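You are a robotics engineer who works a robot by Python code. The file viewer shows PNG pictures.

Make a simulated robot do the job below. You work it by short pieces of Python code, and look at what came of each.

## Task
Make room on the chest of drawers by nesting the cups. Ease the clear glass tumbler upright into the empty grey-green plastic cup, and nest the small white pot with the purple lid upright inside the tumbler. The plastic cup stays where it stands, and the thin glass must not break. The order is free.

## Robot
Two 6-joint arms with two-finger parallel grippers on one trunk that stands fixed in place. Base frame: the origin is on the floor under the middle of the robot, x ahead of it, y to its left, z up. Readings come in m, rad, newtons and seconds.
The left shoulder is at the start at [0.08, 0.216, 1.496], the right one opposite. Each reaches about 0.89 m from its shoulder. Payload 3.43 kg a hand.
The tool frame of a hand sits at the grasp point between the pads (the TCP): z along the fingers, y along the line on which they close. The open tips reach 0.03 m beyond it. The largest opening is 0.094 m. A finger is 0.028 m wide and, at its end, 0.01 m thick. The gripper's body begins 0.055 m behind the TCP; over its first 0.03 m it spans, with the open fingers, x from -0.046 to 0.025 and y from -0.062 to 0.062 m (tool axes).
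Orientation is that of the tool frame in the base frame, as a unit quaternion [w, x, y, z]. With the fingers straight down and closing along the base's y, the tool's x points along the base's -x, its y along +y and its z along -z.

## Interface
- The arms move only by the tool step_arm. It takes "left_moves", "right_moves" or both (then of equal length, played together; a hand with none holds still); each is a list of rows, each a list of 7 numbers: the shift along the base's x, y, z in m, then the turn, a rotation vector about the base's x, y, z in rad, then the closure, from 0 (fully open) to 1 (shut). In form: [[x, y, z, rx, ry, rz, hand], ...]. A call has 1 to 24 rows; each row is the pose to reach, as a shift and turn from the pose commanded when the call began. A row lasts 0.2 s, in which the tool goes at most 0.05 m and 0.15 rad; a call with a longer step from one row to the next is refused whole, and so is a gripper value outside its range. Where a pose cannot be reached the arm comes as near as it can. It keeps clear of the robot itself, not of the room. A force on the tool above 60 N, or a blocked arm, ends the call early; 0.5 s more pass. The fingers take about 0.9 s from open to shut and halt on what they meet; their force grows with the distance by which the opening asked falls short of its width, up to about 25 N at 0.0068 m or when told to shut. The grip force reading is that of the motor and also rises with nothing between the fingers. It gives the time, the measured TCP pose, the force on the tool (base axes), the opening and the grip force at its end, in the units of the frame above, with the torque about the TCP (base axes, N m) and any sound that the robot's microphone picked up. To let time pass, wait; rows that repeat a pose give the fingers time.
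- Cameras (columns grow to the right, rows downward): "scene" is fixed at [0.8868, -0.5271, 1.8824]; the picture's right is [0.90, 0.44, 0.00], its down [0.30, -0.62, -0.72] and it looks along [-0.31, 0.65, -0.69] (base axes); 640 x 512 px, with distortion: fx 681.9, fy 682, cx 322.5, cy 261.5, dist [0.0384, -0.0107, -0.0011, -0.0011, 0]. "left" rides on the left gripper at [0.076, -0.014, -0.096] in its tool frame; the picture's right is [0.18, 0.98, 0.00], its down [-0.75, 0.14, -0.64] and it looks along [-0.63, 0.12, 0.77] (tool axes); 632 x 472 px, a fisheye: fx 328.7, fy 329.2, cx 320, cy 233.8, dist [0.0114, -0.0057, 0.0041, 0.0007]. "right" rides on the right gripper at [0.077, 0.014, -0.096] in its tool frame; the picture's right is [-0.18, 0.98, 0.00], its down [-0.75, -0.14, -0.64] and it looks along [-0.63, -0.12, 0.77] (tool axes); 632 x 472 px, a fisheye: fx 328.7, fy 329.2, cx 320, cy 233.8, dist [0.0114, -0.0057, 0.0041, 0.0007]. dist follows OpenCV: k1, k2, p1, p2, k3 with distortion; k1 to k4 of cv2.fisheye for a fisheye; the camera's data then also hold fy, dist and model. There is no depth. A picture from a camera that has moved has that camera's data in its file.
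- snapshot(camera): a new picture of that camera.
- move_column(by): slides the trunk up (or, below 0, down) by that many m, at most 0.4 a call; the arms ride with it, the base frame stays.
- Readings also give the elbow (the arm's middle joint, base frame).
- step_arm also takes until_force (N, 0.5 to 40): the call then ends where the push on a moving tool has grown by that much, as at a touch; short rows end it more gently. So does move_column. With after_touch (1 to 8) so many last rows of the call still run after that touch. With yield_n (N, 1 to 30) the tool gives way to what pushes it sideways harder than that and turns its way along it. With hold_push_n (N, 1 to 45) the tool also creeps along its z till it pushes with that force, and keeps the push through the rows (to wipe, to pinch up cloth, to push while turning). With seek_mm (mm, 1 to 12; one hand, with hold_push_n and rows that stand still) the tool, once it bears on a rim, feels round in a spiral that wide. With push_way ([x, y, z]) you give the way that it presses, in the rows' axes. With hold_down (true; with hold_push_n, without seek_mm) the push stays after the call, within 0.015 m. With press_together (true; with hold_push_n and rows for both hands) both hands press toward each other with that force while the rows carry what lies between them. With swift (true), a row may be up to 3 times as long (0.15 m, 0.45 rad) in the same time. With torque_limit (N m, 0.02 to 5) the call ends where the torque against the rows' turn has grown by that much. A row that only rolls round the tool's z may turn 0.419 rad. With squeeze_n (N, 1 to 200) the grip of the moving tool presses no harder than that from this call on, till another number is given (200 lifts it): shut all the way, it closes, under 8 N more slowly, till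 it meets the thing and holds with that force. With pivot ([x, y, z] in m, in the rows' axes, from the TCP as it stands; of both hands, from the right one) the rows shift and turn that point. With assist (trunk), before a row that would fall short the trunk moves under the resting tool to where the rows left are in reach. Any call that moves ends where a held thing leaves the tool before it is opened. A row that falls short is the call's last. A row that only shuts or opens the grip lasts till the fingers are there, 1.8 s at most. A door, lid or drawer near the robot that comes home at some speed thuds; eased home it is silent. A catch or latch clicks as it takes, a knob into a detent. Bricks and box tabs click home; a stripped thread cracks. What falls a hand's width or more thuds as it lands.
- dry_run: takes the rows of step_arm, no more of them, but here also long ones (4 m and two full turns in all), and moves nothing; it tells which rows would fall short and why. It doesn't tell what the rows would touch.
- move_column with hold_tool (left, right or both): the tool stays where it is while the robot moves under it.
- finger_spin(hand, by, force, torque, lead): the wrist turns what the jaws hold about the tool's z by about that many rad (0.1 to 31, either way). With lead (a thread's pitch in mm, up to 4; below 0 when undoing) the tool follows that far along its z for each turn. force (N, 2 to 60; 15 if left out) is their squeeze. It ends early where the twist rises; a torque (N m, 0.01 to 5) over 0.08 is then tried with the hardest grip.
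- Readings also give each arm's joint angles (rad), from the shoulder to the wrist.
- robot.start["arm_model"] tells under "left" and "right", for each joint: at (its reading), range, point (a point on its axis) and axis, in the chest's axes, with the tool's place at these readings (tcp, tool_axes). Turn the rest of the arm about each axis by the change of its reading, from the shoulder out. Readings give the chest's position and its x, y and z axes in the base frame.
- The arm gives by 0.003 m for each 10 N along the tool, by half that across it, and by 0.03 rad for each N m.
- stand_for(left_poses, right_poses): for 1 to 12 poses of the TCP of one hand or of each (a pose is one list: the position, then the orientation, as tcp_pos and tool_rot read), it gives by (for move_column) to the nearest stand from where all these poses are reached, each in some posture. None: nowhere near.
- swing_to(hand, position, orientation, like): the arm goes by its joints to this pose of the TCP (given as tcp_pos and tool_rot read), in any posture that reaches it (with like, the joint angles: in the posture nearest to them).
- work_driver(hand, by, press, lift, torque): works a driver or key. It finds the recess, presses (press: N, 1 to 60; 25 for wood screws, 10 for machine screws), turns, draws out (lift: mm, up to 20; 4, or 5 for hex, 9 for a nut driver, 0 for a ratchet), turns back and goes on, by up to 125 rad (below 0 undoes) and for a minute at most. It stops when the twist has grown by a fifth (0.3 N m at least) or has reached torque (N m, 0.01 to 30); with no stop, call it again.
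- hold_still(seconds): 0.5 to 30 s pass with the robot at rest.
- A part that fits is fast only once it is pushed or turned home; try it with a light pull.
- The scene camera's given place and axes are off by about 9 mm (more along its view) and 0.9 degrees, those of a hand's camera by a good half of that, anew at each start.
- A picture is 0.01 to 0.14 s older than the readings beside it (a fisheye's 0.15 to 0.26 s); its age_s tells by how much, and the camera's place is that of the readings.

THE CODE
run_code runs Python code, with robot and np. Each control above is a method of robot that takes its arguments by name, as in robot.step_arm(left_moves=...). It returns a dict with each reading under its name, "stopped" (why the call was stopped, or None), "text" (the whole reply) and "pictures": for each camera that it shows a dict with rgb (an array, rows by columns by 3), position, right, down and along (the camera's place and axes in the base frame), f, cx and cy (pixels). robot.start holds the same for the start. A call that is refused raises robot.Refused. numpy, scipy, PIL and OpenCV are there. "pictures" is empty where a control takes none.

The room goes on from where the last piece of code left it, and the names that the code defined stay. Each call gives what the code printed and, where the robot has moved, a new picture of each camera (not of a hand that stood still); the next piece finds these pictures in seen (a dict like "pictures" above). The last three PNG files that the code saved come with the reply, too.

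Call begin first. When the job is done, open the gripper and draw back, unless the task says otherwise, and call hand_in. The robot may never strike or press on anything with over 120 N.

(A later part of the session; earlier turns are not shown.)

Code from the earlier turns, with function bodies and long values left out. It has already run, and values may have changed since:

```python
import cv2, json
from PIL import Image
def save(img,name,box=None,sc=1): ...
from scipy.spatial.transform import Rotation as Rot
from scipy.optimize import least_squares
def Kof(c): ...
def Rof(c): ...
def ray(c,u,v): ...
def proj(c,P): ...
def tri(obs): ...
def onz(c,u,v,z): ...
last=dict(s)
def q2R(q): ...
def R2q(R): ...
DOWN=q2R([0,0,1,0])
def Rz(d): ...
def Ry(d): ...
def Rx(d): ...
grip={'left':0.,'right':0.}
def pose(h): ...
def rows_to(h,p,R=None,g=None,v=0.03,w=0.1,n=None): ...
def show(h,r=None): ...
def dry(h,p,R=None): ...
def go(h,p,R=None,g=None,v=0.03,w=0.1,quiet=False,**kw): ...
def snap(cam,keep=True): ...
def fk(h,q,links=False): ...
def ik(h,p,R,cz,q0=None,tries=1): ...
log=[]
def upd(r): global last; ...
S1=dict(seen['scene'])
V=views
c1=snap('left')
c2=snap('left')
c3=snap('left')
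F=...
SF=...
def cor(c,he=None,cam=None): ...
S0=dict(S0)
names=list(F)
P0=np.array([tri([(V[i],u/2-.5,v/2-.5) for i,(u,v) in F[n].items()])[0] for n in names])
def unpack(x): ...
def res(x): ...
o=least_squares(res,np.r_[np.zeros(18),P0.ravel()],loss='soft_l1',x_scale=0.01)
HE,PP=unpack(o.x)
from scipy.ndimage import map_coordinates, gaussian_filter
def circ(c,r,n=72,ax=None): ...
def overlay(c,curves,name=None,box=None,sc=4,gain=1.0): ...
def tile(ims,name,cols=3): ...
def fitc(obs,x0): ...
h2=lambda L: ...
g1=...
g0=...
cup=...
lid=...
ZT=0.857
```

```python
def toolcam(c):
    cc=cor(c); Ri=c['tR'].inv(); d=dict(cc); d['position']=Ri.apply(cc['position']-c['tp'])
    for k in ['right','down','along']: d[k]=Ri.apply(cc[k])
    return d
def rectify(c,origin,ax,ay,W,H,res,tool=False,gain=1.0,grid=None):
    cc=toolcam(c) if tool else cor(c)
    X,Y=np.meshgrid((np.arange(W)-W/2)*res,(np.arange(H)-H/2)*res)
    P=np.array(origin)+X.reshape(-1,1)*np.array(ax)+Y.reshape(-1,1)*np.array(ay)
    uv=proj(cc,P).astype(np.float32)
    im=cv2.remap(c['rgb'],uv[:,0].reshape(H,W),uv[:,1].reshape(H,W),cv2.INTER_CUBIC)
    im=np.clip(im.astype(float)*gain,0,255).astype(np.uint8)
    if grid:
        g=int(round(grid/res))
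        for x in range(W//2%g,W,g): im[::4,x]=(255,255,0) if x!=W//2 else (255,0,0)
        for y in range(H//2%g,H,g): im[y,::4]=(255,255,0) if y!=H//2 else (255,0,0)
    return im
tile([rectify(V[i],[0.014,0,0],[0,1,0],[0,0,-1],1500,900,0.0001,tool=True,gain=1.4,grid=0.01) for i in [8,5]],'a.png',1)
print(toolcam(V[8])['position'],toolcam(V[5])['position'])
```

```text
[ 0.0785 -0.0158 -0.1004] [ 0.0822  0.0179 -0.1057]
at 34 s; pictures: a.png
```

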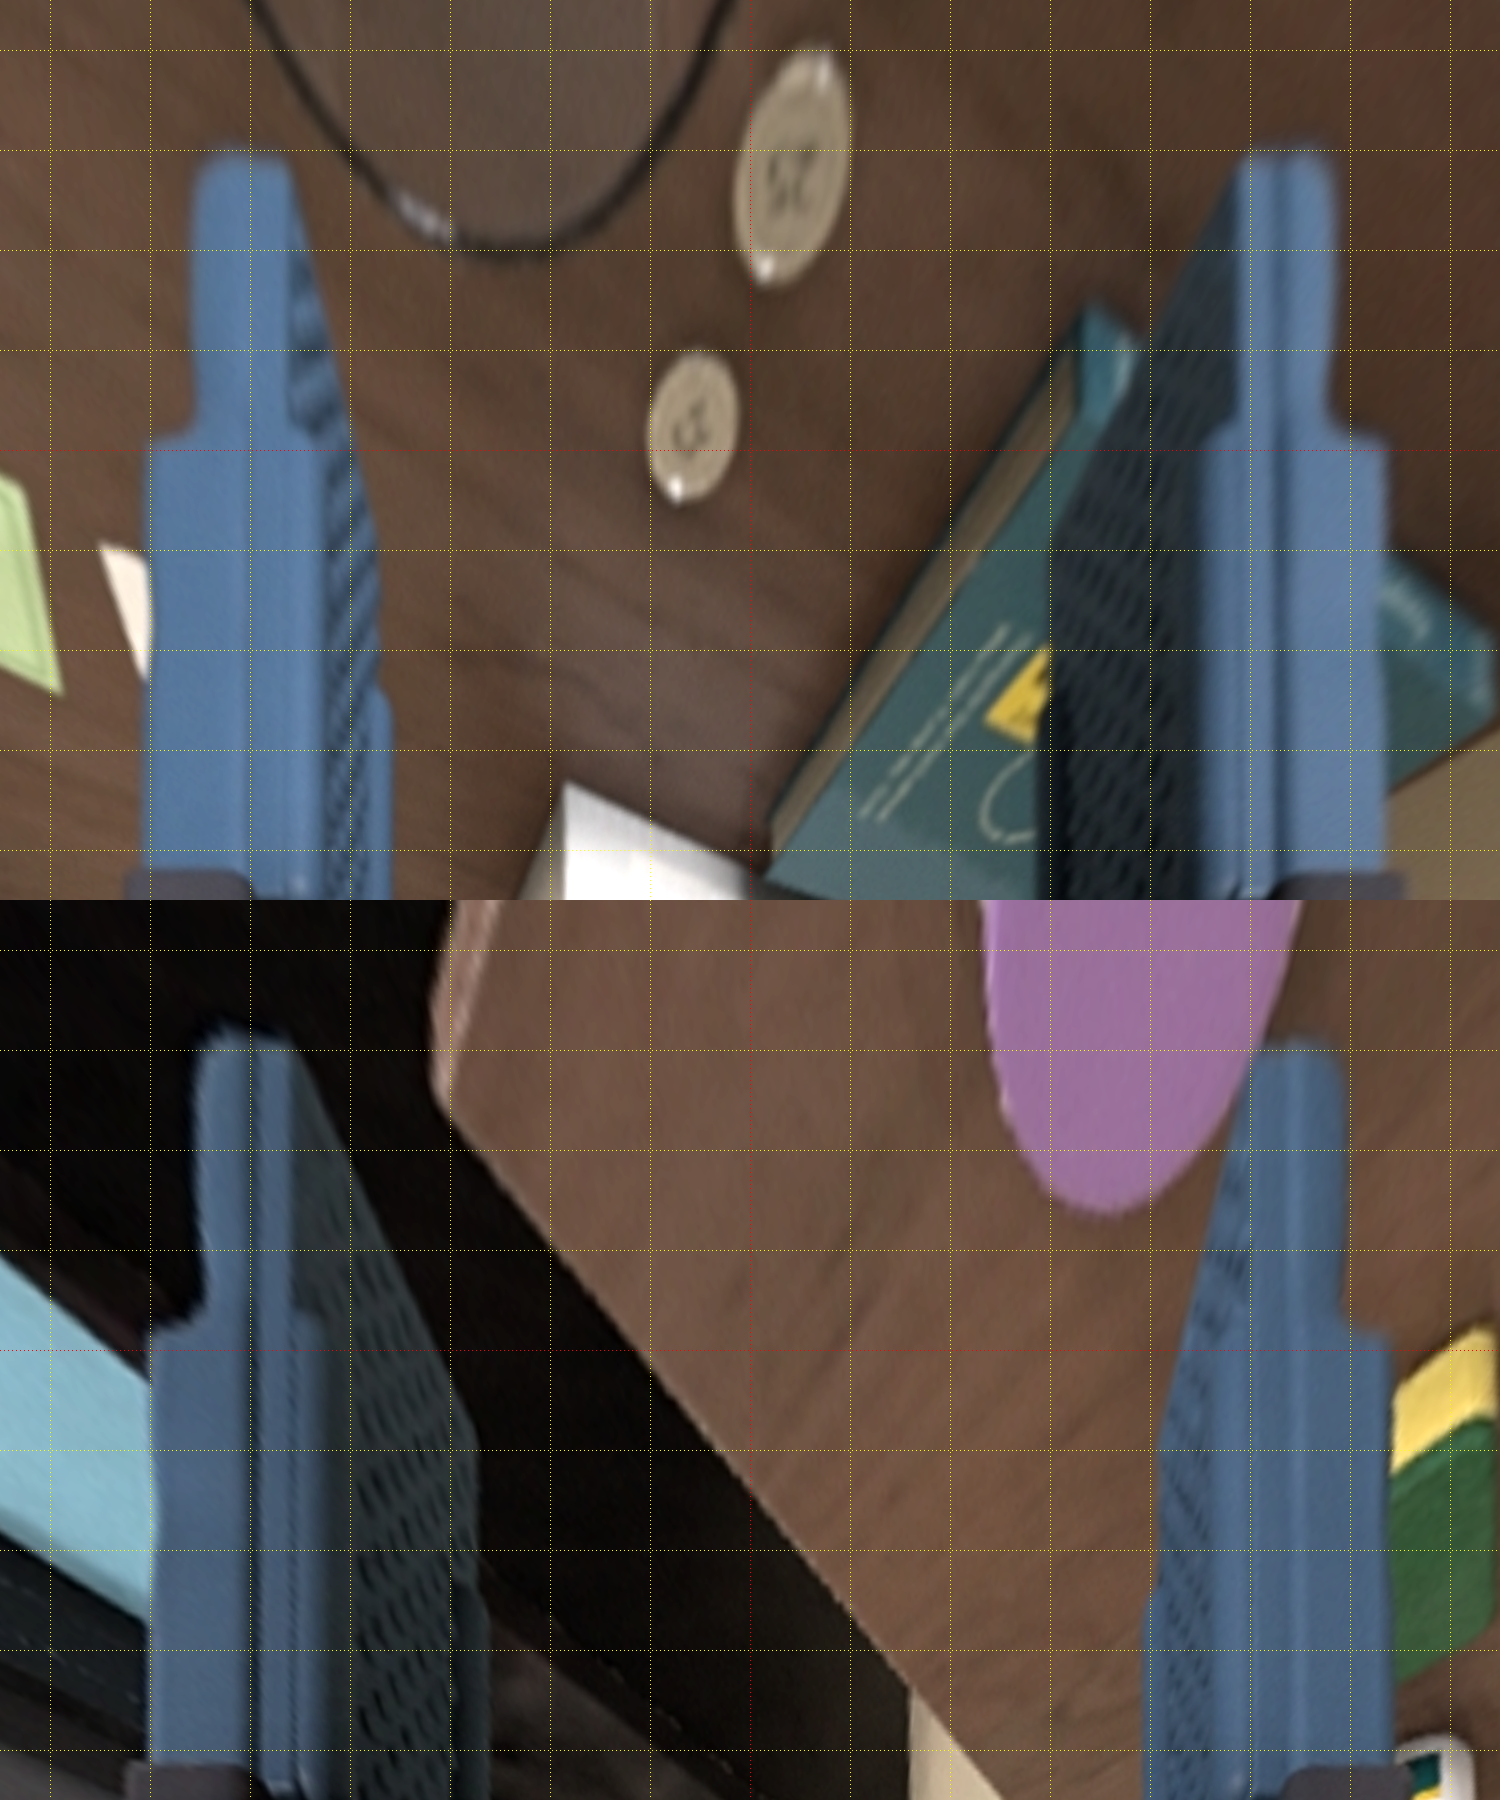

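```python
def gray(c):
    if 'g' not in c: c['g']=c['rgb'].astype(np.float32).mean(2)
    return c['g']
# mask of own gripper
def gmask(cam):
    m=np.ones((472,632),np.uint8)
    if cam=='left': poly=[(0,944),(140,944),(170,630),(195,520),(335,340),(400,280),(455,280),(455,400),(405,550),(860,605),(815,440),(860,350),(900,355),(960,435),(1075,620),(1135,944)]
    else: poly=[(190,944),(230,680),(245,590),(345,425),(410,348),(445,348),(482,440),(450,585),(878,535),(830,380),(830,280),(880,280),(950,340),(1078,510),(1125,944)]
    cv2.fillPoly(m,[(np.array(poly)/2).astype(np.int32)],0); m[:4]=0;m[-4:]=0;m[:,:4]=0;m[:,-4:]=0
    return m
GM={k:gmask(k) for k in ['left','right']}
def vis(c,uv):
    u=np.round(uv).astype(int); H,W=c['rgb'].shape[:2]
    ok=(u[:,0]>2)&(u[:,0]<W-3)&(u[:,1]>2)&(u[:,1]<H-3)
    if c['cam']!='scene': ok&=GM[c['cam']][np.clip(u[:,1],0,H-1),np.clip(u[:,0],0,W-1)]>0
    return ok
def ridge(c,ctr,r,sign=-1,span=0.0022,n=60,ax=None,thr=4,usemask=True):
    cc=cor(c); out=[]; ds=np.linspace(-span,span,45)
    UV=np.array([proj(cc,circ(ctr,r+d,n,ax)) for d in ds]); g=gray(c)
    prof=map_coordinates(g,[UV[...,1],UV[...,0]],order=3)
    ok=vis(c,UV[0])&vis(c,UV[-1]) if usemask else np.ones(n,bool)
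    for j in range(n):
        if not ok[j]: continue
        p=prof[:,j]*sign; p=p-np.linspace(p[:3].mean(),p[-3:].mean(),len(p))
        k=p.argmax()
        if p[k]<thr or k<6 or k>38 or -p.min()>0.6*p[k]: continue
        w=np.clip(p-p[k]*.5,0,None); out.append((UV[:,j]*w[:,None]).sum(0)/w.sum())
    return np.array(out).reshape(-1,2)
def step(c,ctr,r,span=0.0015,n=60,ax=None,thr=12,sign=1,usemask=True):
    cc=cor(c); out=[]; ds=np.linspace(-span,span,41)
    UV=np.array([proj(cc,circ(ctr,r+d,n,ax)) for d in ds]); g=gaussian_filter(gray(c),0.5)
    prof=map_coordinates(g,[UV[...,1],UV[...,0]],order=3)
    ok=vis(c,UV[0])&vis(c,UV[-1]) if usemask else np.ones(n,bool)
    for j in range(n):
        p=np.gradient(prof[:,j])*sign;k=p.argmax()
        if not ok[j] or np.clip(p,0,None).sum()<thr or k<4 or k>36: continue
        w=np.clip(p-p[k]*.7,0,None); out.append((UV[:,j]*w[:,None]).sum(0)/w.sum())
    return np.array(out).reshape(-1,2)
def rays(cc,uv):
    x=(uv[:,0]-cc['cx'])/cc['f']; y=(uv[:,1]-cc['cy'])/cc['fy']; td=np.hypot(x,y); t=td; k=cc['dist']
    for _ in range(8): t=td/(1+k[0]*t**2+k[1]*t**4+k[2]*t**6+k[3]*t**8)
    return np.c_[x/td*np.sin(t),y/td*np.sin(t),np.cos(t)]@Rof(cc).T
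def cres(cc,uv,x):
    d=rays(cc,uv); P=cc['position']+d*((x[2]-cc['position'][2])/d[:,2])[:,None]
    e=P[:,:2]-x[:2]; rr=np.linalg.norm(e,axis=1); Q=np.c_[x[:2]+e/rr[:,None]*x[3],P[:,2]]
    t=np.c_[-e[:,1],e[:,0],0*rr]/rr[:,None]; a=proj(cc,Q); tt=proj(cc,Q+t*1e-4)-a; tt/=np.linalg.norm(tt,axis=1)[:,None]
    return (uv-a)[:,0]*tt[:,1]-(uv-a)[:,1]*tt[:,0]
CIR={'gold':g0[0].copy(),'gnew':g1[0].copy(),'cupin':np.r_[cup[0][:3],0.0402]}
def detect():
    E=[]
    for i in [2,7,8]: E.append(('gold',i,ridge(V[i],CIR['gold'][:3],CIR['gold'][3],span=.003)))
    for i in [10,11,12]: E.append(('gnew',i,ridge(V[i],CIR['gnew'][:3],CIR['gnew'][3],span=.003)))
    for i in [0,1,2,3,4,5,6,7,10,11,12]: E.append(('cupin',i,step(V[i],CIR['cupin'][:3],CIR['cupin'][3],span=.002,thr=25)))
    return [e for e in E if len(e[2])]
# finger edge pixels from the rectified picture
FP={'left':[proj(toolcam(V[8]),[[0.014,y,0.018]])[0] for y in (-0.0559,0.0586)],'right':[proj(toolcam(V[5]),[[0.014,y,0.018]])[0] for y in (-0.0553,0.0593)]}
def res2(x):
    he={'left':x[:6],'right':x[6:12],'scene':x[12:18]}; cs=dict(zip(CIR,x[18:30].reshape(3,4))); P=x[30:].reshape(-1,3)
    C=[cor(c,he) for c in V[:13]]; Sc=cor(S0,he); r=[]
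    for n,p in zip(names,P):
        for i,(u,v) in F[n].items(): r+=list((proj(C[i],p)[0]-[u/2-.5,v/2-.5])/0.6)
        if n in SF: r+=list((proj(Sc,p)[0]-np.array(SF[n])+.5)/0.6)
    for n,i,uv in E: r+=list(cres(C[i],uv,cs[n])/1.0)
    for cam,i in [('left',8),('right',5)]:
        ys=[]
        for uv in FP[cam]:
            o_,d=ray(C[i],*uv); Ri=V[i]['tR'].inv(); o_=Ri.apply(o_-V[i]['tp']); d=Ri.apply(d); ys.append((o_+d*(0.014-o_[0])/d[0])[1])
        r.append(np.mean(ys)/0.00015)
    r+=list(x[:12]/np.tile([.004]*3+[.007]*3,2))+list(x[12:18]/np.array([.007]*3+[.012]*3))
    return np.array(r)
for it in range(2):
    E=detect()
    o=least_squares(res2,np.r_[HE['left'],HE['right'],HE['scene'],np.ravel(list(CIR.values())),PP.ravel()],loss='soft_l1',x_scale=0.01,max_nfev=15)
    x=o.x; HE={'left':x[:6],'right':x[6:12],'scene':x[12:18]}; CIR=dict(zip(CIR,x[18:30].reshape(3,4))); PP=x[30:].reshape(-1,3)
print(HE);print(CIR)
for n,p in zip(names,PP): print(n,p)
for n,i,uv in E:
    e=cres(cor(V[i]),uv,CIR[n]); print(n,i,len(uv),e.mean().round(2),e.std().round(2))
print(toolcam(V[8])['position'],toolcam(V[5])['position'])
```

```text
{'left': array([-0.0017,  0.0021, -0.0059, -0.0018, -0.0033,  0.0007]), 'right': array([ 0.0002,  0.0029, -0.0114, -0.0049, -0.0013, -0.0021]), 'scene': array([-0.0067,  0.0087, -0.0052, -0.0005, -0.0077, -0.0038])}
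{'gold': array([0.6445, 0.3542, 0.9528, 0.0385]), 'gnew': array([0.677 , 0.2838, 0.9519, 0.039 ]), 'cupin': array([0.6468, 0.1793, 0.961 , 0.0401])}
coin1 [0.6502 0.4411 0.8607]
coin2 [0.6907 0.4409 0.861 ]
coin3 [0.7309 0.4413 0.8613]
cA [0.8155 0.1435 0.8588]
cB [0.8278 0.2632 0.8587]
cC [0.8746 0.1371 0.8596]
cD [0.8876 0.2573 0.8593]
rA [0.8325 0.2811 0.8592]
rB [0.8222 0.3565 0.8593]
lid [0.6617 0.0207 0.9079]
corner [ 0.5987 -0.1192  0.857 ]
corner2 [0.5995 0.78   0.8572]
sticker [0.7121 0.5839 0.8863]
gold 2 41 -0.39 0.44
gold 7 44 -0.08 0.91
gold 8 53 0.29 0.85
gnew 10 50 0.08 0.62
gnew 11 24 -0.11 0.49
gnew 12 47 -0.01 0.74
cupin 0 45 0.16 0.42
cupin 1 29 -0.47 0.39
cupin 2 40 -0.32 0.67
cupin 3 29 0.52 0.69
cupin 4 16 -0.58 0.61
cupin 5 11 -0.64 0.1
cupin 6 35 0.17 0.57
cupin 7 31 0.38 0.39
cupin 10 27 0.26 0.46
cupin 11 36 0.15 0.57
cupin 12 39 -0.05 0.41
[ 0.0788 -0.016  -0.1025] [ 0.0816  0.0163 -0.1082]
at 34 s; pictures: none, as the robot has not moved
```

```python
ZT=0.8585
C=[cor(c) for c in V]; Sc=cor(S0)
print('black cab corner',tri([(C[5],160/2,303/2),(C[12],28/2,322/2)]))
print('cloth',tri([(C[1],103/2,79/2),(C[5],205/2,355/2),(C[12],50/2,375/2)]),tri([(C[1],218/2,349/2),(C[2],118/2,378/2),(C[6],198/2,259/2)]))
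for u,v in [(122,250),(272,106),(0,215)]: print('table',onz(Sc,u,v,0.75))
def side(psi,alpha=0): return Rz(psi)*Ry(-(90-alpha))*DOWN
for cz in [1.42,1.38,1.34,1.30,1.25]:
    print('cz',cz)
    for nm,h,p,R,q0 in [('Lin','left',[.677,.284,.965],DOWN,None),('Lup','left',[.647,.18,1.07],DOWN,None),('Lside','left',[.63,.355,.91],side(-10,5),[.4,.3,0,.8,0,.3,0]),('Lpre','left',[.53,.37,.92],side(-10,5),[.4,.3,0,.8,0,.3,0]),
       ('Lmeet','left',[.68,.07,1.08],Rz(-45)*Rx(75)*side(0,5),[0,.3,0,1.2,1,.6,0]),('Rpot','right',[.662,.021,.93],DOWN,None),('Rmeet','right',[.64,.01,1.09],side(45,15),[-.3,.3,0,1.5,0,-.6,0])]:
        q,e=ik(h,p,R,cz,q0); print(' ',nm,q.round(2),round(e,3),'elbow',fk(h,q,True)[2][3]+[0,0,cz])
```

```text
black cab corner (array([ 0.343 , -0.3541,  0.7063]), [0.0045, 0.0045])
cloth (array([ 0.4071, -0.3563,  0.7298]), [0.0011, 0.0005, 0.0007]) (array([ 0.6621, -0.3612,  0.7315]), [0.0015, 0.0009, 0.0014])
table [-0.0947  0.3392  0.75  ]
table [-0.0928  1.0792  0.75  ]
table [-0.4554  0.3084  0.75  ]
cz 1.42
  Lin [ 0.11  0.78  0.    0.84  0.   -1.62 -0.11] 0.0 elbow [0.3599 0.2476 1.1898]
  Lup [-0.06  0.72  0.    1.29  0.   -2.01  0.06] 0.008 elbow [0.3455 0.1988 1.1718]
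  Lside [ 0.46  0.19  0.    1.03 -1.26  0.67  1.11] 0.0 elbow [0.1734 0.2624 1.0715]
  Lpre [ 0.65 -0.06  0.    1.36 -1.45  0.83  1.29] 0.0 elbow [0.0927 0.2254 1.0564]
  Lmeet [-0.03  0.25  0.    1.46 -1.78  0.69  0.51] 0.0 elbow [0.2039 0.2118 1.0779]
  Rpot [-0.39  1.04  0.    0.22 -0.   -1.25  0.39] 0.017 elbow [ 0.3868 -0.0909  1.2693]
  Rmeet [-0.2   0.22  0.    1.68  0.81 -0.83 -0.79] 0.0 elbow [ 0.194  -0.1925  1.075 ]
cz 1.38
  Lin [ 0.11  0.78  0.    0.97  0.   -1.75 -0.11] 0.0 elbow [0.3599 0.2476 1.1499]
  Lup [-0.06  0.78  0.    1.25  0.   -2.01  0.06] 0.081 elbow [0.3611 0.1979 1.1497]
  Lside [ 0.46  0.14  0.    1.23 -1.45  0.64  1.36] 0.0 elbow [0.1569 0.2542 1.0264]
  Lpre [ 0.65 -0.09  0.    1.53 -1.57  0.82  1.47] 0.0 elbow [0.0823 0.2174 1.016 ]
  Lmeet [-0.03  0.26  0.    1.57 -1.91  0.72  0.69] 0.0 elbow [0.207  0.2117 1.0391]
  Rpot [-0.39  0.94  0.    0.55 -0.   -1.49  0.39] 0.0 elbow [ 0.3716 -0.0971  1.1974]
  Rmeet [-0.2   0.25  0.    1.77  0.74 -0.91 -0.68] 0.0 elbow [ 0.204  -0.1905  1.0386]
cz 1.34
  Lin [ 0.11  0.8   0.    1.06  0.   -1.86 -0.11] 0.0 elbow [0.364  0.2481 1.115 ]
  Lup [-0.06  0.87  0.    1.18  0.   -2.01  0.06] 0.15 elbow [0.3793 0.1967 1.1341]
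  Lside [ 0.46  0.11  0.    1.4  -1.64  0.64  1.59] 0.0 elbow [0.1474 0.2494 0.984 ]
  Lpre [ 0.65 -0.11  0.    1.68 -1.69  0.83  1.65] 0.0 elbow [0.0764 0.2129 0.976 ]
  Lmeet [-0.03  0.28  0.    1.67 -2.03  0.77  0.85] 0.0 elbow [0.2146 0.2115 1.002 ]
  Rpot [-0.39  0.91  0.    0.74 -0.   -1.65  0.39] 0.0 elbow [ 0.3661 -0.0993  1.1476]
  Rmeet [-0.2   0.3   0.    1.84  0.69 -1.   -0.59] 0.0 elbow [ 0.2179 -0.1876  1.0043]
cz 1.3
  Lin [ 0.11  0.83  0.    1.12  0.   -1.96 -0.11] 0.0 elbow [0.3709 0.2489 1.0842]
  Lup [-0.06  0.98  0.    1.06  0.   -2.01  0.06] 0.21 elbow [0.4012 0.1953 1.1305]
  Lside [ 0.46  0.1   0.    1.54 -1.8   0.66  1.8 ] 0.0 elbow [0.1433 0.2473 0.943 ]
  Lpre [ 0.65 -0.12  0.    1.81 -1.8   0.85  1.81] 0.0 elbow [0.0745 0.2115 0.9361]
  Lmeet [-0.03  0.31  0.    1.75 -2.13  0.82  0.99] 0.0 elbow [0.2262 0.2111 0.9669]
  Rpot [-0.39  0.92  0.    0.85 -0.   -1.77  0.39] 0.0 elbow [ 0.3669 -0.099   1.1089]
  Rmeet [-0.2   0.35  0.    1.9   0.65 -1.09 -0.51] 0.0 elbow [ 0.2352 -0.1841  0.9723]
cz 1.25
  Lin [ 0.11  0.91  0.    1.1   0.   -2.01 -0.11] 0.046 elbow [0.3871 0.2507 1.0582]
  Lup [-0.06  1.22  0.    0.76  0.   -2.01  0.06] 0.265 elbow [0.4322 0.1934 1.1615]
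  Lside [ 0.46  0.1   0.    1.7  -1.99  0.71  2.03] 0.0 elbow [0.1446 0.248  0.8933]
  Lpre [ 0.65 -0.11  0.    1.96 -1.92  0.9   2.01] 0.0 elbow [0.0779 0.2141 0.886 ]
  Lmeet [-0.03  0.37  0.    1.83 -2.23  0.91  1.14] 0.0 elbow [0.2458 0.2106 0.9262]
  Rpot [-0.39  0.95  0.    0.95 -0.   -1.9   0.39] 0.0 elbow [ 0.3723 -0.0968  1.0688]
  Rmeet [-0.2   0.43  0.    1.96  0.61 -1.2  -0.42] 0.0 elbow [ 0.2611 -0.1788  0.9364]
at 34 s; pictures: none, as the robot has not moved
```

```python
def upd(r):
    global last
    last=dict(last); last.update({k:v for k,v in r.items()}); log.append(r.get('text'))
    for l in (r.get('text') or '').split('\n'):
        if not any(l.startswith(k) for k in ['time_s','left_','right_','trunk','chest','left joints allow','right joints allow']): print('   >>',l)
    return r
def setgrip(h,g,n=4,**kw):
    grip[h]=g
    r=upd(robot.step_arm(**{h+'_moves':[[0,0,0,0,0,0,g]]*n},**kw)); print(h,'cmd',round(g,4),'nominal w',round(.094*(1-g),4),'w',r[h+'_grip_width'],'gf',r[h+'_grip_force'],'F',r.get(h+'_mean force'),r['stopped']); return r
W2G=lambda w:1-w/0.094
go('left',[0.66,0.284,1.04],DOWN)
upd(robot.move_column(by=-0.05,hold_tool='both')); show('left'); show('right'); print(last['chest position'])
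setgrip('left',W2G(0.030),squeeze_n=5)
for w in [0.040,0.046,0.040,0.047,0.030]: setgrip('left',W2G(w))
c=snap('left')
uv=ridge(c,CIR['gnew'][:3],0.0388,span=.003); print(len(uv),fitc([(c,uv)],CIR['gnew']))
overlay(c,[circ(CIR['gnew'][:3],0.0388),circ(CIR['cupin'][:3],0.0401)],'a.png',box=(0,0,632,320),sc=2,gain=1.5);
```

```text
left p [0.6582 0.2833 1.0428] z [-0.004  0.002 -1.   ] y [-0.004  1.     0.002] F [0.4, -1.1, 0.7] T [0.0, 0.0, 0.0] w 0.0939 gf 0.0 stop None
   >> right hand out of reach, approached as far as the arm can: row 1
left p [0.659  0.2828 1.0435] z [-0.     0.004 -1.   ] y [-0.002  1.     0.004] F [0.4, 0.5, -0.2] T [-0.02, -0.04, -0.01] w 0.0939 gf 0.1 stop None
right p [ 0.5423 -0.1496  1.0205] z [ 0.002  0.002 -1.   ] y [-0.     1.     0.002] F [0.2, -0.2, -0.3] T [0.02, 0.0, 0.03] w 0.0938 gf 0.1 stop None
[0.0003, -0.0007, 1.45]
left cmd 0.6809 nominal w 0.03 w 0.0308 gf 0.2 F [0.05, -0.05, 0.03] None
left cmd 0.5745 nominal w 0.04 w 0.0395 gf 0.0 F [-0.03, -0.12, 0.05] None
left cmd 0.5106 nominal w 0.046 w 0.0462 gf 0.0 F [-0.11, 0.14, -0.04] None
left cmd 0.5745 nominal w 0.04 w 0.0398 gf 0.1 F [0.11, 0.19, 0.18] None
left cmd 0.5 nominal w 0.047 w 0.0471 gf 0.2 F [0.03, 0.1, 0.14] None
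left cmd 0.6809 nominal w 0.03 w 0.0349 gf 0.1 F [-0.05, -0.06, 0.03] None
42 (array([0.5816, 0.2658, 1.1437, 0.    ]), np.float64(5.588646062805812e-10))
at 52 s; pictures: scene, left, a.png
```

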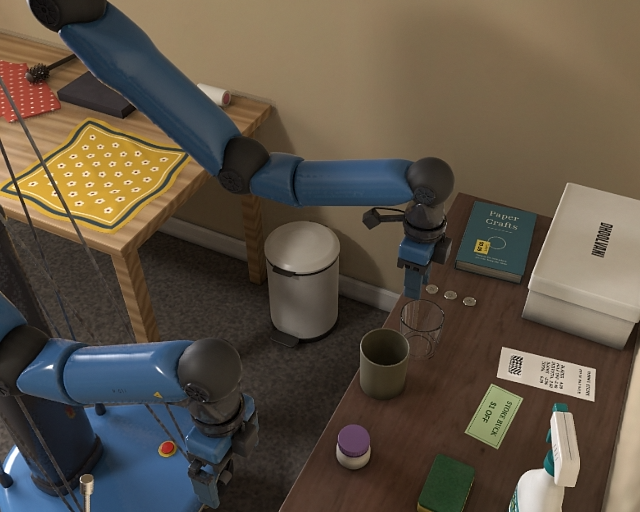

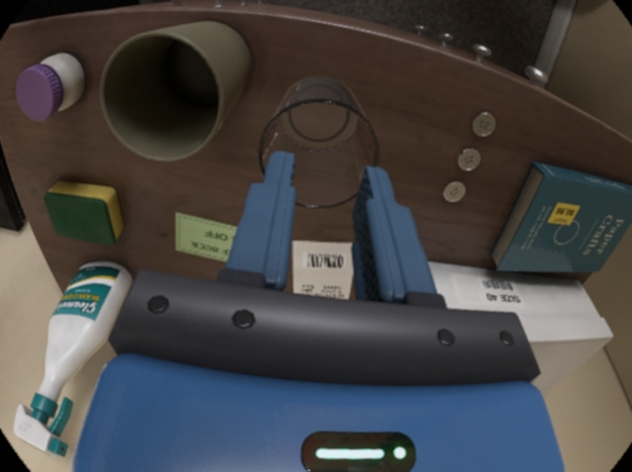

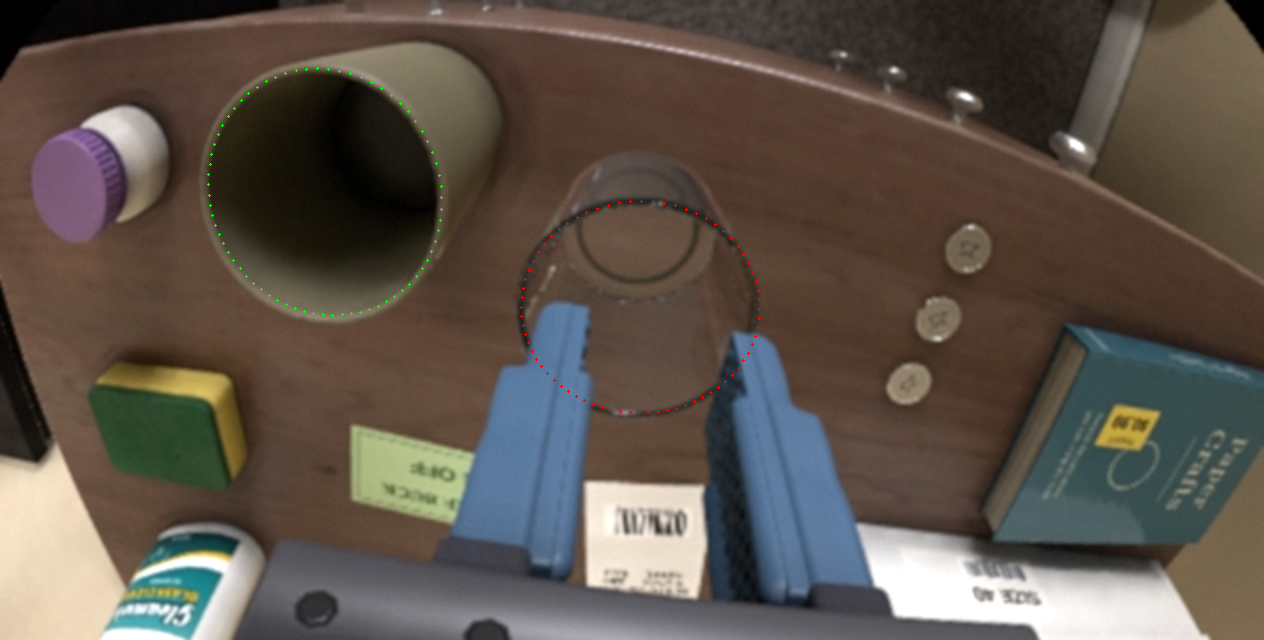

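```python
def fine(h,p,R,tol=0.0006,n=3,quiet=False):
    for i in range(n):
        p0,R0_=pose(h)
        if np.linalg.norm(p0-p)<tol and (R*R0_.inv()).magnitude()<0.004: break
        rows=rows_to(h,p,R,n=2); upd(robot.step_arm(**{h+'_moves':rows+[rows[-1]]}))
    if not quiet: show(h)
def fitxy(c,uv,z,r):
    cc=cor(c); o=least_squares(lambda x:cres(cc,uv,np.r_[x[0],x[1],z,x[2]]),np.r_[onz(cc,*uv.mean(0),z)[:2],r],loss='soft_l1',x_scale=.01); return o.x,o.fun.std()
print(fitxy(c,uv,0.952,0.0388))
G=np.array([0.677,0.2838,0.952])
go('left',[G[0],G[1],1.005],DOWN,v=0.015); fine('left',np.array([G[0],G[1],1.005]),DOWN)
c=snap('left'); uv=ridge(c,G,0.0388,span=.003); print(len(uv),fitxy(c,uv,0.952,0.0388))
overlay(c,[circ(G,0.0388)],'a.png',box=(150,50,480,320),sc=3,gain=1.5);
```

```text
(array([0.6772, 0.2831, 0.0389]), np.float64(0.6303471613536322))
left p [0.6767 0.2854 1.0054] z [-0.     0.002 -1.   ] y [-0.002  1.     0.002] F [0.3, 0.2, -0.6] T [0.01, 0.01, 0.04] w 0.0309 gf 0.0 stop None
left p [0.6778 0.284  1.0054] z [ 0.004 -0.004 -1.   ] y [-0.004  1.    -0.004] F [-0.5, 0.8, 0.7] T [0.0, 0.01, 0.01] w 0.0309 gf 0.1 stop None
41 (array([0.6764, 0.284 , 0.0385]), np.float64(1.157169121264863))
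at 56 s; pictures: scene, left, a.png
```

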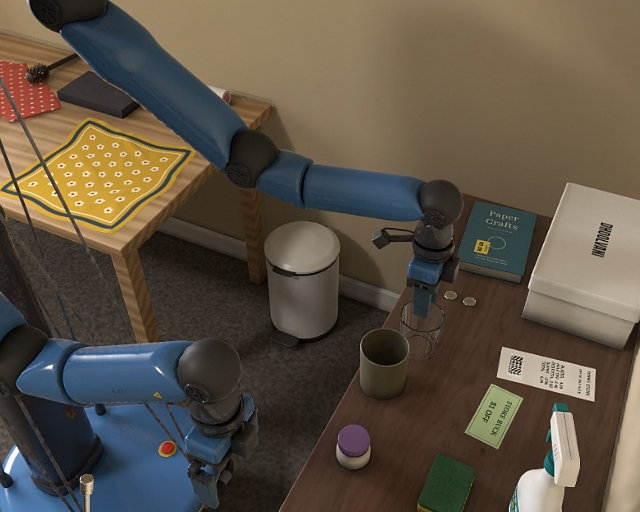

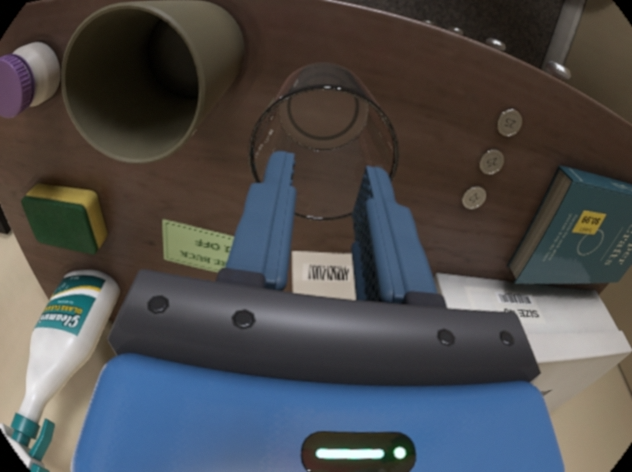

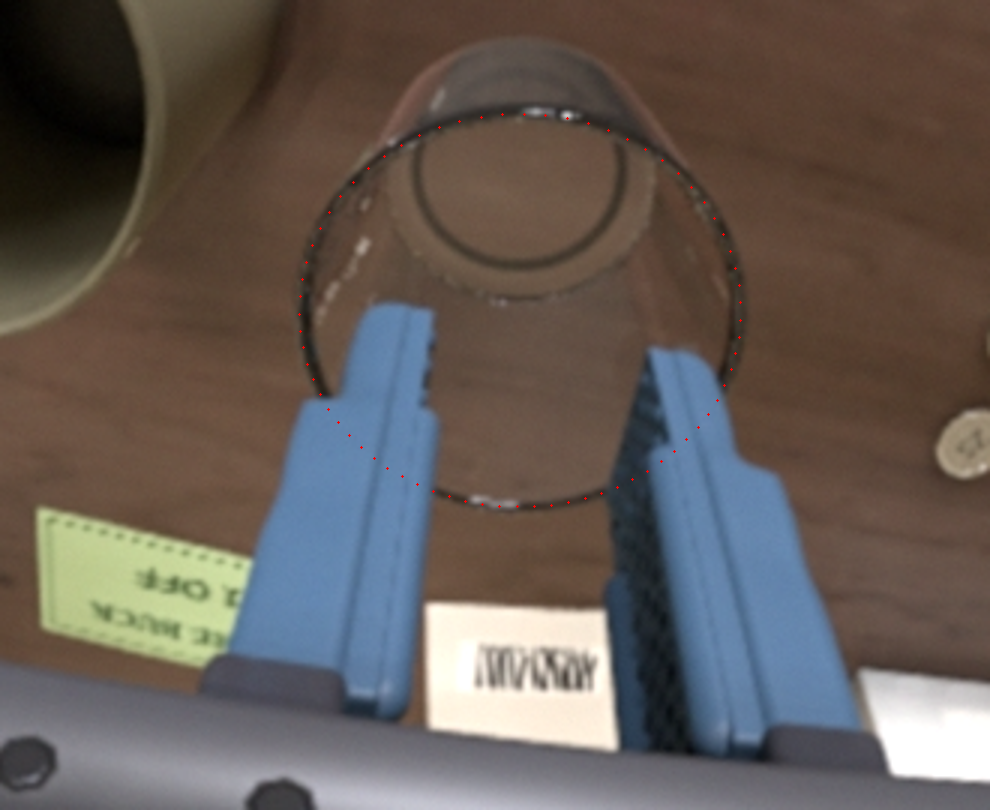

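```python
pg=np.array([G[0],G[1],0.964])
go('left',pg,DOWN,v=0.004,until_force=3); fine('left',pg,DOWN)
print(robot.hold_still(seconds=1)['left_mean force'])
for w in [0.046,0.0475,0.049]:
    r=setgrip('left',W2G(w),n=7)
    if r['left_grip_force']>1 or r['left_grip_width']<w-0.0009 or w==0.049: break
    setgrip('left',W2G(w-0.005),n=5)
c=snap('left'); overlay(c,[circ(G,0.0388)],'a.png',box=(150,50,480,320),sc=3,gain=1.5);
```

```text
left p [0.6793 0.2839 0.9642] z [ 0.004  0.002 -1.   ] y [-0.     1.     0.002] F [0.6, 0.5, 0.3] T [0.02, 0.03, 0.01] w 0.0309 gf 0.0 stop None
left p [0.6769 0.2839 0.9632] z [-0.008  0.    -1.   ] y [ 0.002  1.    -0.   ] F [0.6, -0.1, 0.6] T [-0.01, 0.01, -0.01] w 0.0309 gf 0.0 stop None
[-0.05, -0.05, -0.17]
left cmd 0.5106 nominal w 0.046 w 0.0453 gf 0.0 F [0.25, -0.53, 0.28] None
left cmd 0.5638 nominal w 0.041 w 0.0423 gf 0.0 F [0.09, -0.34, 0.31] None
left cmd 0.4947 nominal w 0.0475 w 0.0458 gf 0.1 F [0.02, 0.09, 0.15] None
at 70 s; pictures: scene, left, a.png
```

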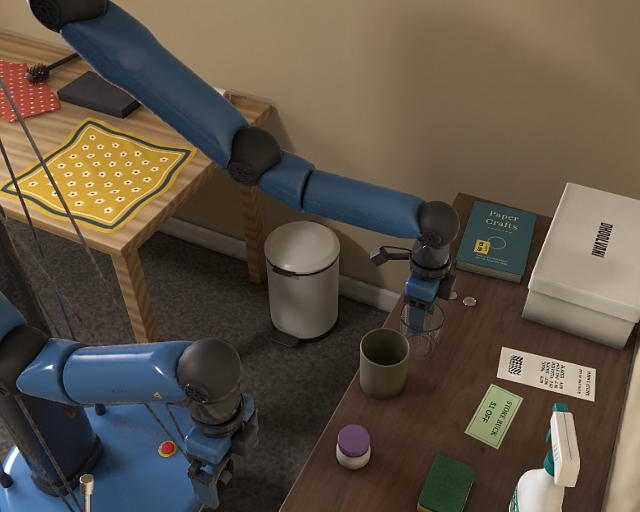

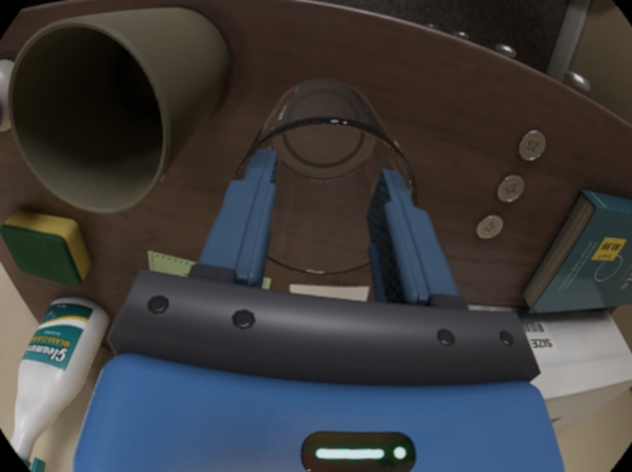

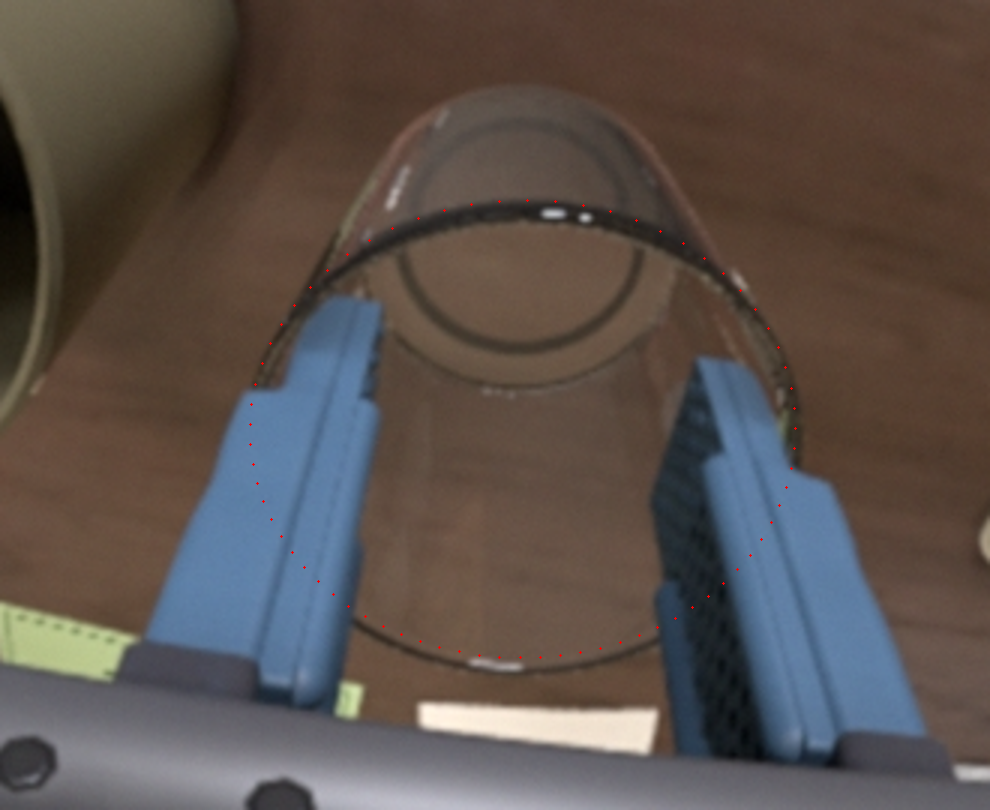

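```python
def weigh(h,t=2):
    r=upd(robot.hold_still(seconds=t)); print(h,'meanF',r[h+'_mean force'],'T',r[h+'_torque'],'w',r[h+'_grip_width'],'gf',r[h+'_grip_force'],'p',r[h+'_tcp_pos']); return r
def rel(h,d,n=4,rv=(0,0,0),hold=1,quiet=False,**kw):
    d=np.array(d,float); rv=np.array(rv,float)
    rows=[list(d*(i+1)/n)+list(rv*(i+1)/n)+[grip[h]] for i in range(n)]
    r=upd(robot.step_arm(**{h+'_moves':rows+[rows[-1]]*hold},**kw))
    if not quiet: show(h)
    return r
weigh('left'); ca=c
rel('left',[0,0,0.004],n=5); weigh('left')
cb=snap('left')
tile([np.array(Image.fromarray(k['rgb']).crop((200,60,450,300)).resize((750,720),Image.BICUBIC)) for k in (ca,cb)],'a.png')
for k in (ca,cb):
    uv=ridge(k,G+[0.001,0,0.001],0.0388,span=.004,usemask=False); uv=uv[(uv[:,1]<150)|(uv[:,1]>255)]; print(len(uv),uv[uv[:,1].argmin()],uv[uv[:,1].argmax()])
```

```text
left meanF [0.14, 0.07, 0.16] T [-0.01, 0.0, 0.01] w 0.0458 gf 0.0 p [0.6772, 0.2834, 0.9625]
left p [0.6781 0.2845 0.9646] z [-0.006  0.002 -1.   ] y [0.    1.    0.002] F [0.5, -0.9, -2.6] T [0.01, 0.03, -0.01] w 0.0458 gf 0.0 stop None
left meanF [0.11, 0.14, -2.59] T [0.0, 0.0, -0.02] w 0.0458 gf 0.0 p [0.6781, 0.2845, 0.9646]
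25 [321.127  120.0785] [325.2561 273.6562]
24 [322.5481 119.7557] [326.7335 272.9898]
at 76 s; pictures: scene, a.png
```

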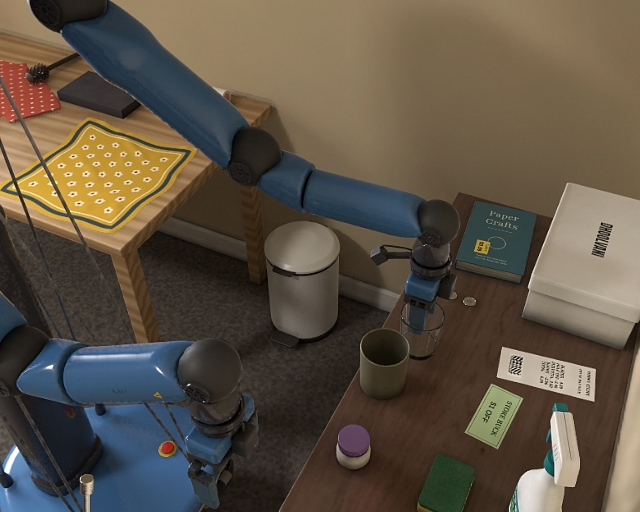

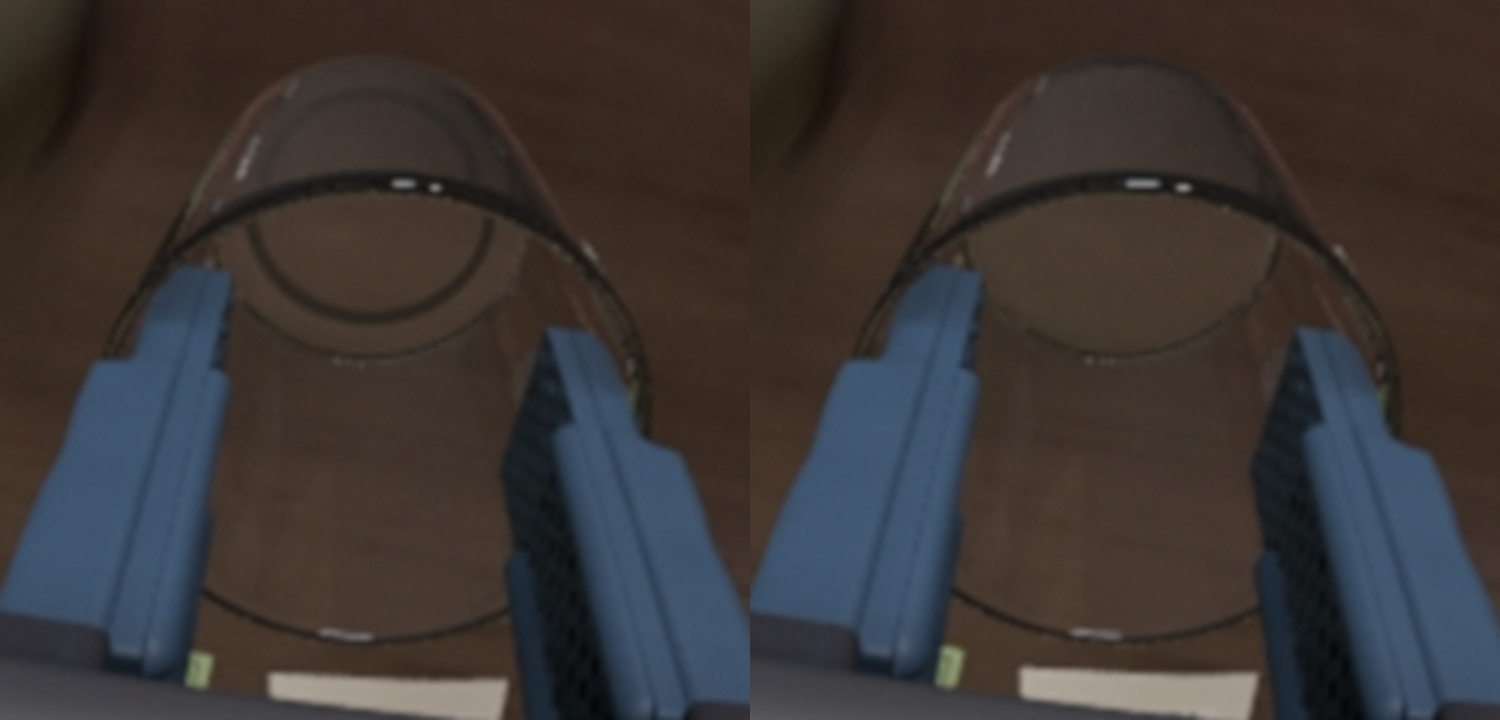

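```python
rel('left',[0,0,0.005],n=3); 
go('left',[0.650,0.345,0.970],DOWN,v=0.006); weigh('left')
cc_=snap('left')
uv=ridge(cc_,pose('left')[0]+[0.001,0,-0.0095],0.0388,span=.004,usemask=False); uv=uv[(uv[:,1]<150)|(uv[:,1]>255)]; print(len(uv),uv[uv[:,1].argmin()],uv[uv[:,1].argmax()])
r=rel('left',[0,0,-0.010],n=20,hold=0,until_force=1.8); weigh('left')
cd=snap('left')
tile([np.array(Image.fromarray(k['rgb']).crop((200,60,450,300)).resize((750,720),Image.BICUBIC)) for k in (cc_,cd)],'a.png')
```

```text
left p [0.6763 0.2834 0.971 ] z [-0.006  0.002 -1.   ] y [0.    1.    0.002] F [0.3, 0.5, -2.3] T [0.04, -0.01, 0.0] w 0.0458 gf 0.1 stop None
left p [0.651  0.3477 0.97  ] z [-0.006  0.    -1.   ] y [0. 1. 0.] F [0.7, -0.5, -3.3] T [0.0, -0.01, -0.01] w 0.0459 gf 0.1 stop None
left meanF [0.0, -0.1, -2.8] T [0.01, 0.0, 0.01] w 0.0459 gf 0.0 p [0.6512, 0.3474, 0.9701]
25 [321.0658 120.2331] [317.4345 273.1962]
   >> stopped in row 19 (left hand): the force on the tool changed by as much as was asked; the commanded pose now lies on the row's line, as far along as the tool got
left p [0.6505 0.3461 0.9641] z [ 0.  0. -1.] y [0.002 1.    0.   ] F [0.0, 0.3, 0.1] T [0.0, -0.01, -0.06] w 0.0459 gf 0.1 stop stopped in row 19 (left hand): the force on the tool changed by as much as was asked; the commanded pose now lies on the row's line, as far along as the tool got
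left meanF [-0.76, 0.12, 0.79] T [0.0, 0.01, 0.03] w 0.0459 gf 0.0 p [0.6505, 0.3461, 0.9641]
at 89 s; pictures: scene, left, a.png
```

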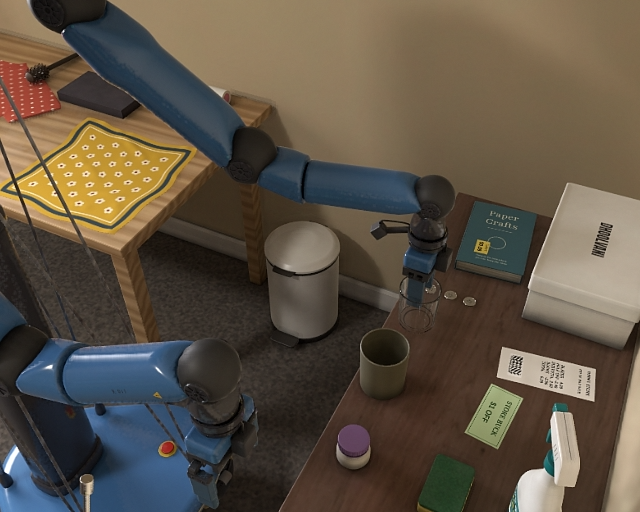

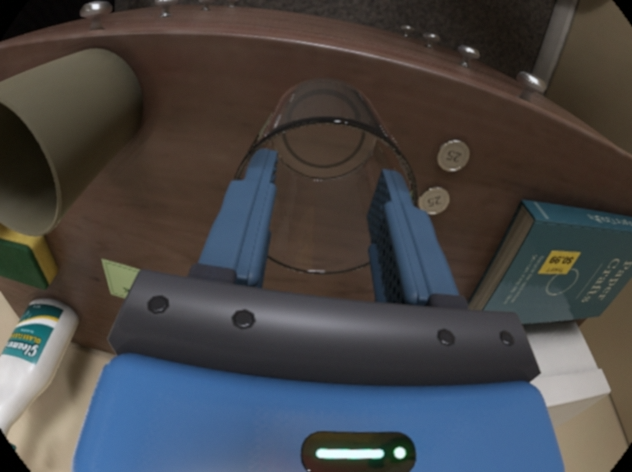

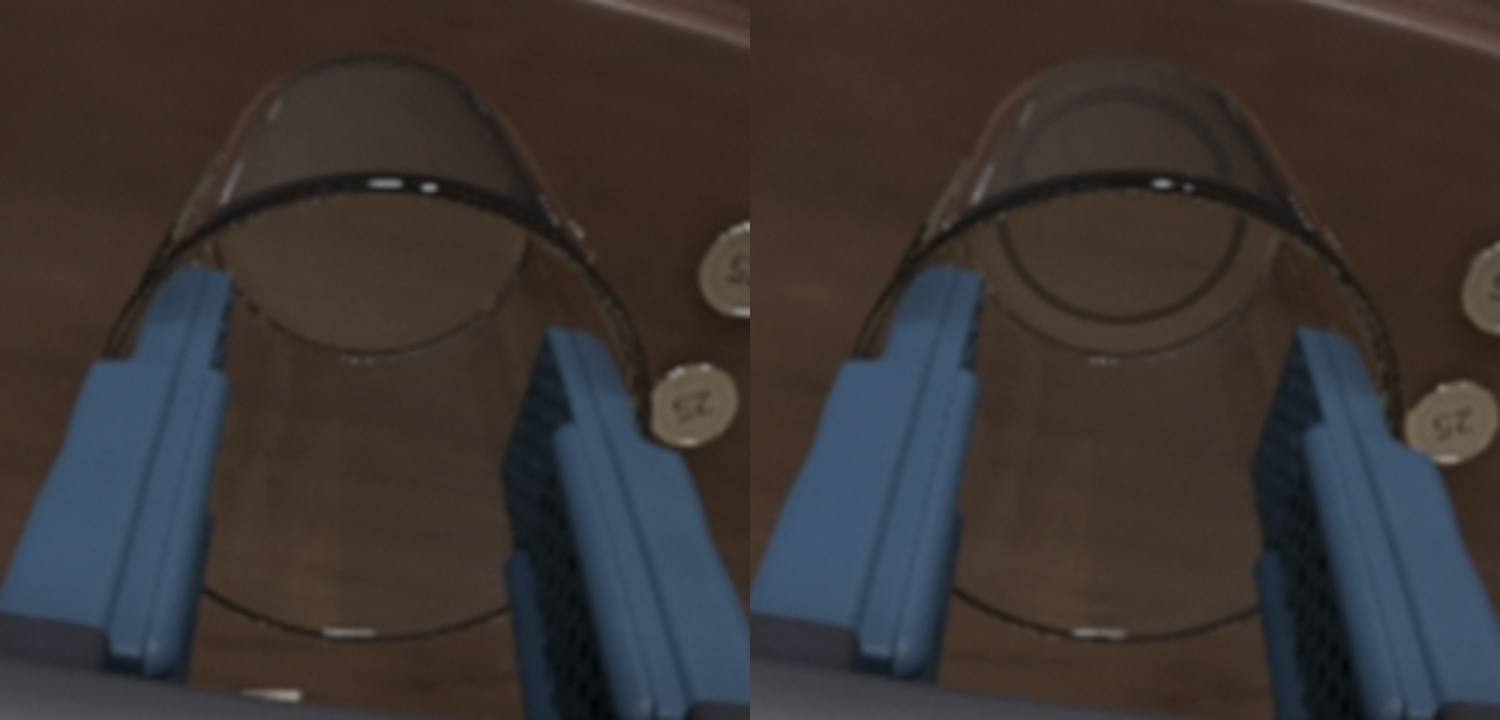

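```python
setgrip('left',W2G(0.032),n=8)
rel('left',[0,0,0.05],n=8)
go('left',[0.62,0.346,1.03],DOWN,v=0.015)
c=snap('left'); G2=np.array([0.651,0.346,0.9525])
uv=ridge(c,G2,0.0388,span=.004); print(len(uv),fitxy(c,uv,0.9525,0.0388))
overlay(c,[circ(G2,0.0388)],'a.png',box=(150,50,480,320),sc=3,gain=1.5)
setgrip('left',0,n=6)
go('left',[0.52,0.36,1.0],DOWN,v=0.02)
def pathq(h,wps,cz,n=8):
    q=np.array(last[h+'_joint angles']); p0,R0_=pose(h)
    for p,R in wps:
        rv=(R*R0_.inv()).as_rotvec()
        for i in range(1,n+1):
            q,e=ik(h,p0+(np.array(p)-p0)*i/n,Rot.from_rotvec(rv*i/n)*R0_,cz,q)
            if i%2==0: print(q.round(2),round(e,3))
        print('--'); p0,R0_=np.array(p),R
pathq('left',[([.53,.37,.92],side(-10,5)),([.636,.349,.915],side(-10,5)),([.636,.349,1.10],side(-10,5)),([.66,.12,1.10],side(-45,5)),([.68,.07,1.08],Rz(-45)*Rx(75)*side(0,5))],1.39)
```

```text
left cmd 0.6596 nominal w 0.032 w 0.0362 gf 0.1 F [-0.13, -0.05, 0.07] None
left p [0.6522 0.3457 1.0121] z [-0.    -0.002 -1.   ] y [ 0.002  1.    -0.002] F [0.8, -0.2, 0.5] T [0.0, -0.03, -0.01] w 0.0343 gf 0.0 stop None
left p [0.6173 0.3469 1.0307] z [ 0.  0. -1.] y [0. 1. 0.] F [0.8, -0.4, -0.2] T [0.0, 0.01, 0.01] w 0.0337 gf 0.0 stop None
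49 (array([0.6501, 0.3463, 0.039 ]), np.float64(0.9435479033688571))
left cmd 0 nominal w 0.094 w 0.094 gf 0.1 F [0.1, -0.12, 0.16] None
left p [0.5219 0.3579 1.0022] z [ 0.  0. -1.] y [0. 1. 0.] F [0.0, 0.4, 0.1] T [0.02, -0.01, -0.04] w 0.094 gf 0.0 stop None
[ 0.39  0.2   0.    1.9   0.18 -1.77 -0.36] 0.0
[ 0.49  0.01  0.    1.94  0.41 -1.33 -0.54] 0.0
[ 0.59 -0.1   0.    1.8   0.85 -0.93 -0.96] 0.0
[ 0.65 -0.09  0.    1.49  1.6  -0.82 -1.71] 0.0
--
[ 0.59 -0.03  0.    1.43  1.62 -0.76 -1.73] 0.0
[ 0.54  0.02  0.    1.37  1.65 -0.71 -1.75] 0.0
[ 0.49  0.09  0.    1.29  1.68 -0.66 -1.78] 0.0
[ 0.44  0.15  0.    1.2   1.73 -0.62 -1.82] 0.0
--
[ 0.44  0.12  0.    1.4   1.5  -0.62 -1.55] 0.0
[ 0.44  0.1   0.    1.56  1.3  -0.64 -1.3 ] 0.0
[ 0.44  0.11  0.    1.7   1.13 -0.69 -1.08] 0.0
[ 0.44  0.13  0.    1.81  0.99 -0.76 -0.9 ] 0.0
--
[ 0.37  0.14  0.    1.81  1.06 -0.82 -0.95] 0.0
[ 0.28  0.16  0.    1.78  1.11 -0.88 -1.  ] 0.0
[ 0.2   0.2   0.    1.73  1.17 -0.93 -1.05] 0.0
[ 0.11  0.25  0.    1.65  1.22 -0.98 -1.1 ] 0.0
--
[ 0.07  0.25  0.    1.64  1.2  -0.91 -1.42] 0.0
[ 0.04  0.25  0.    1.62  1.2  -0.84 -1.76] 0.0
[ 0.    0.25  0.    1.59  1.22 -0.77 -2.12] 0.0
[-0.03  0.25  0.    1.55  1.26 -0.71 -2.5 ] 0.0
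--
at 100 s; pictures: scene, left, a.png
```

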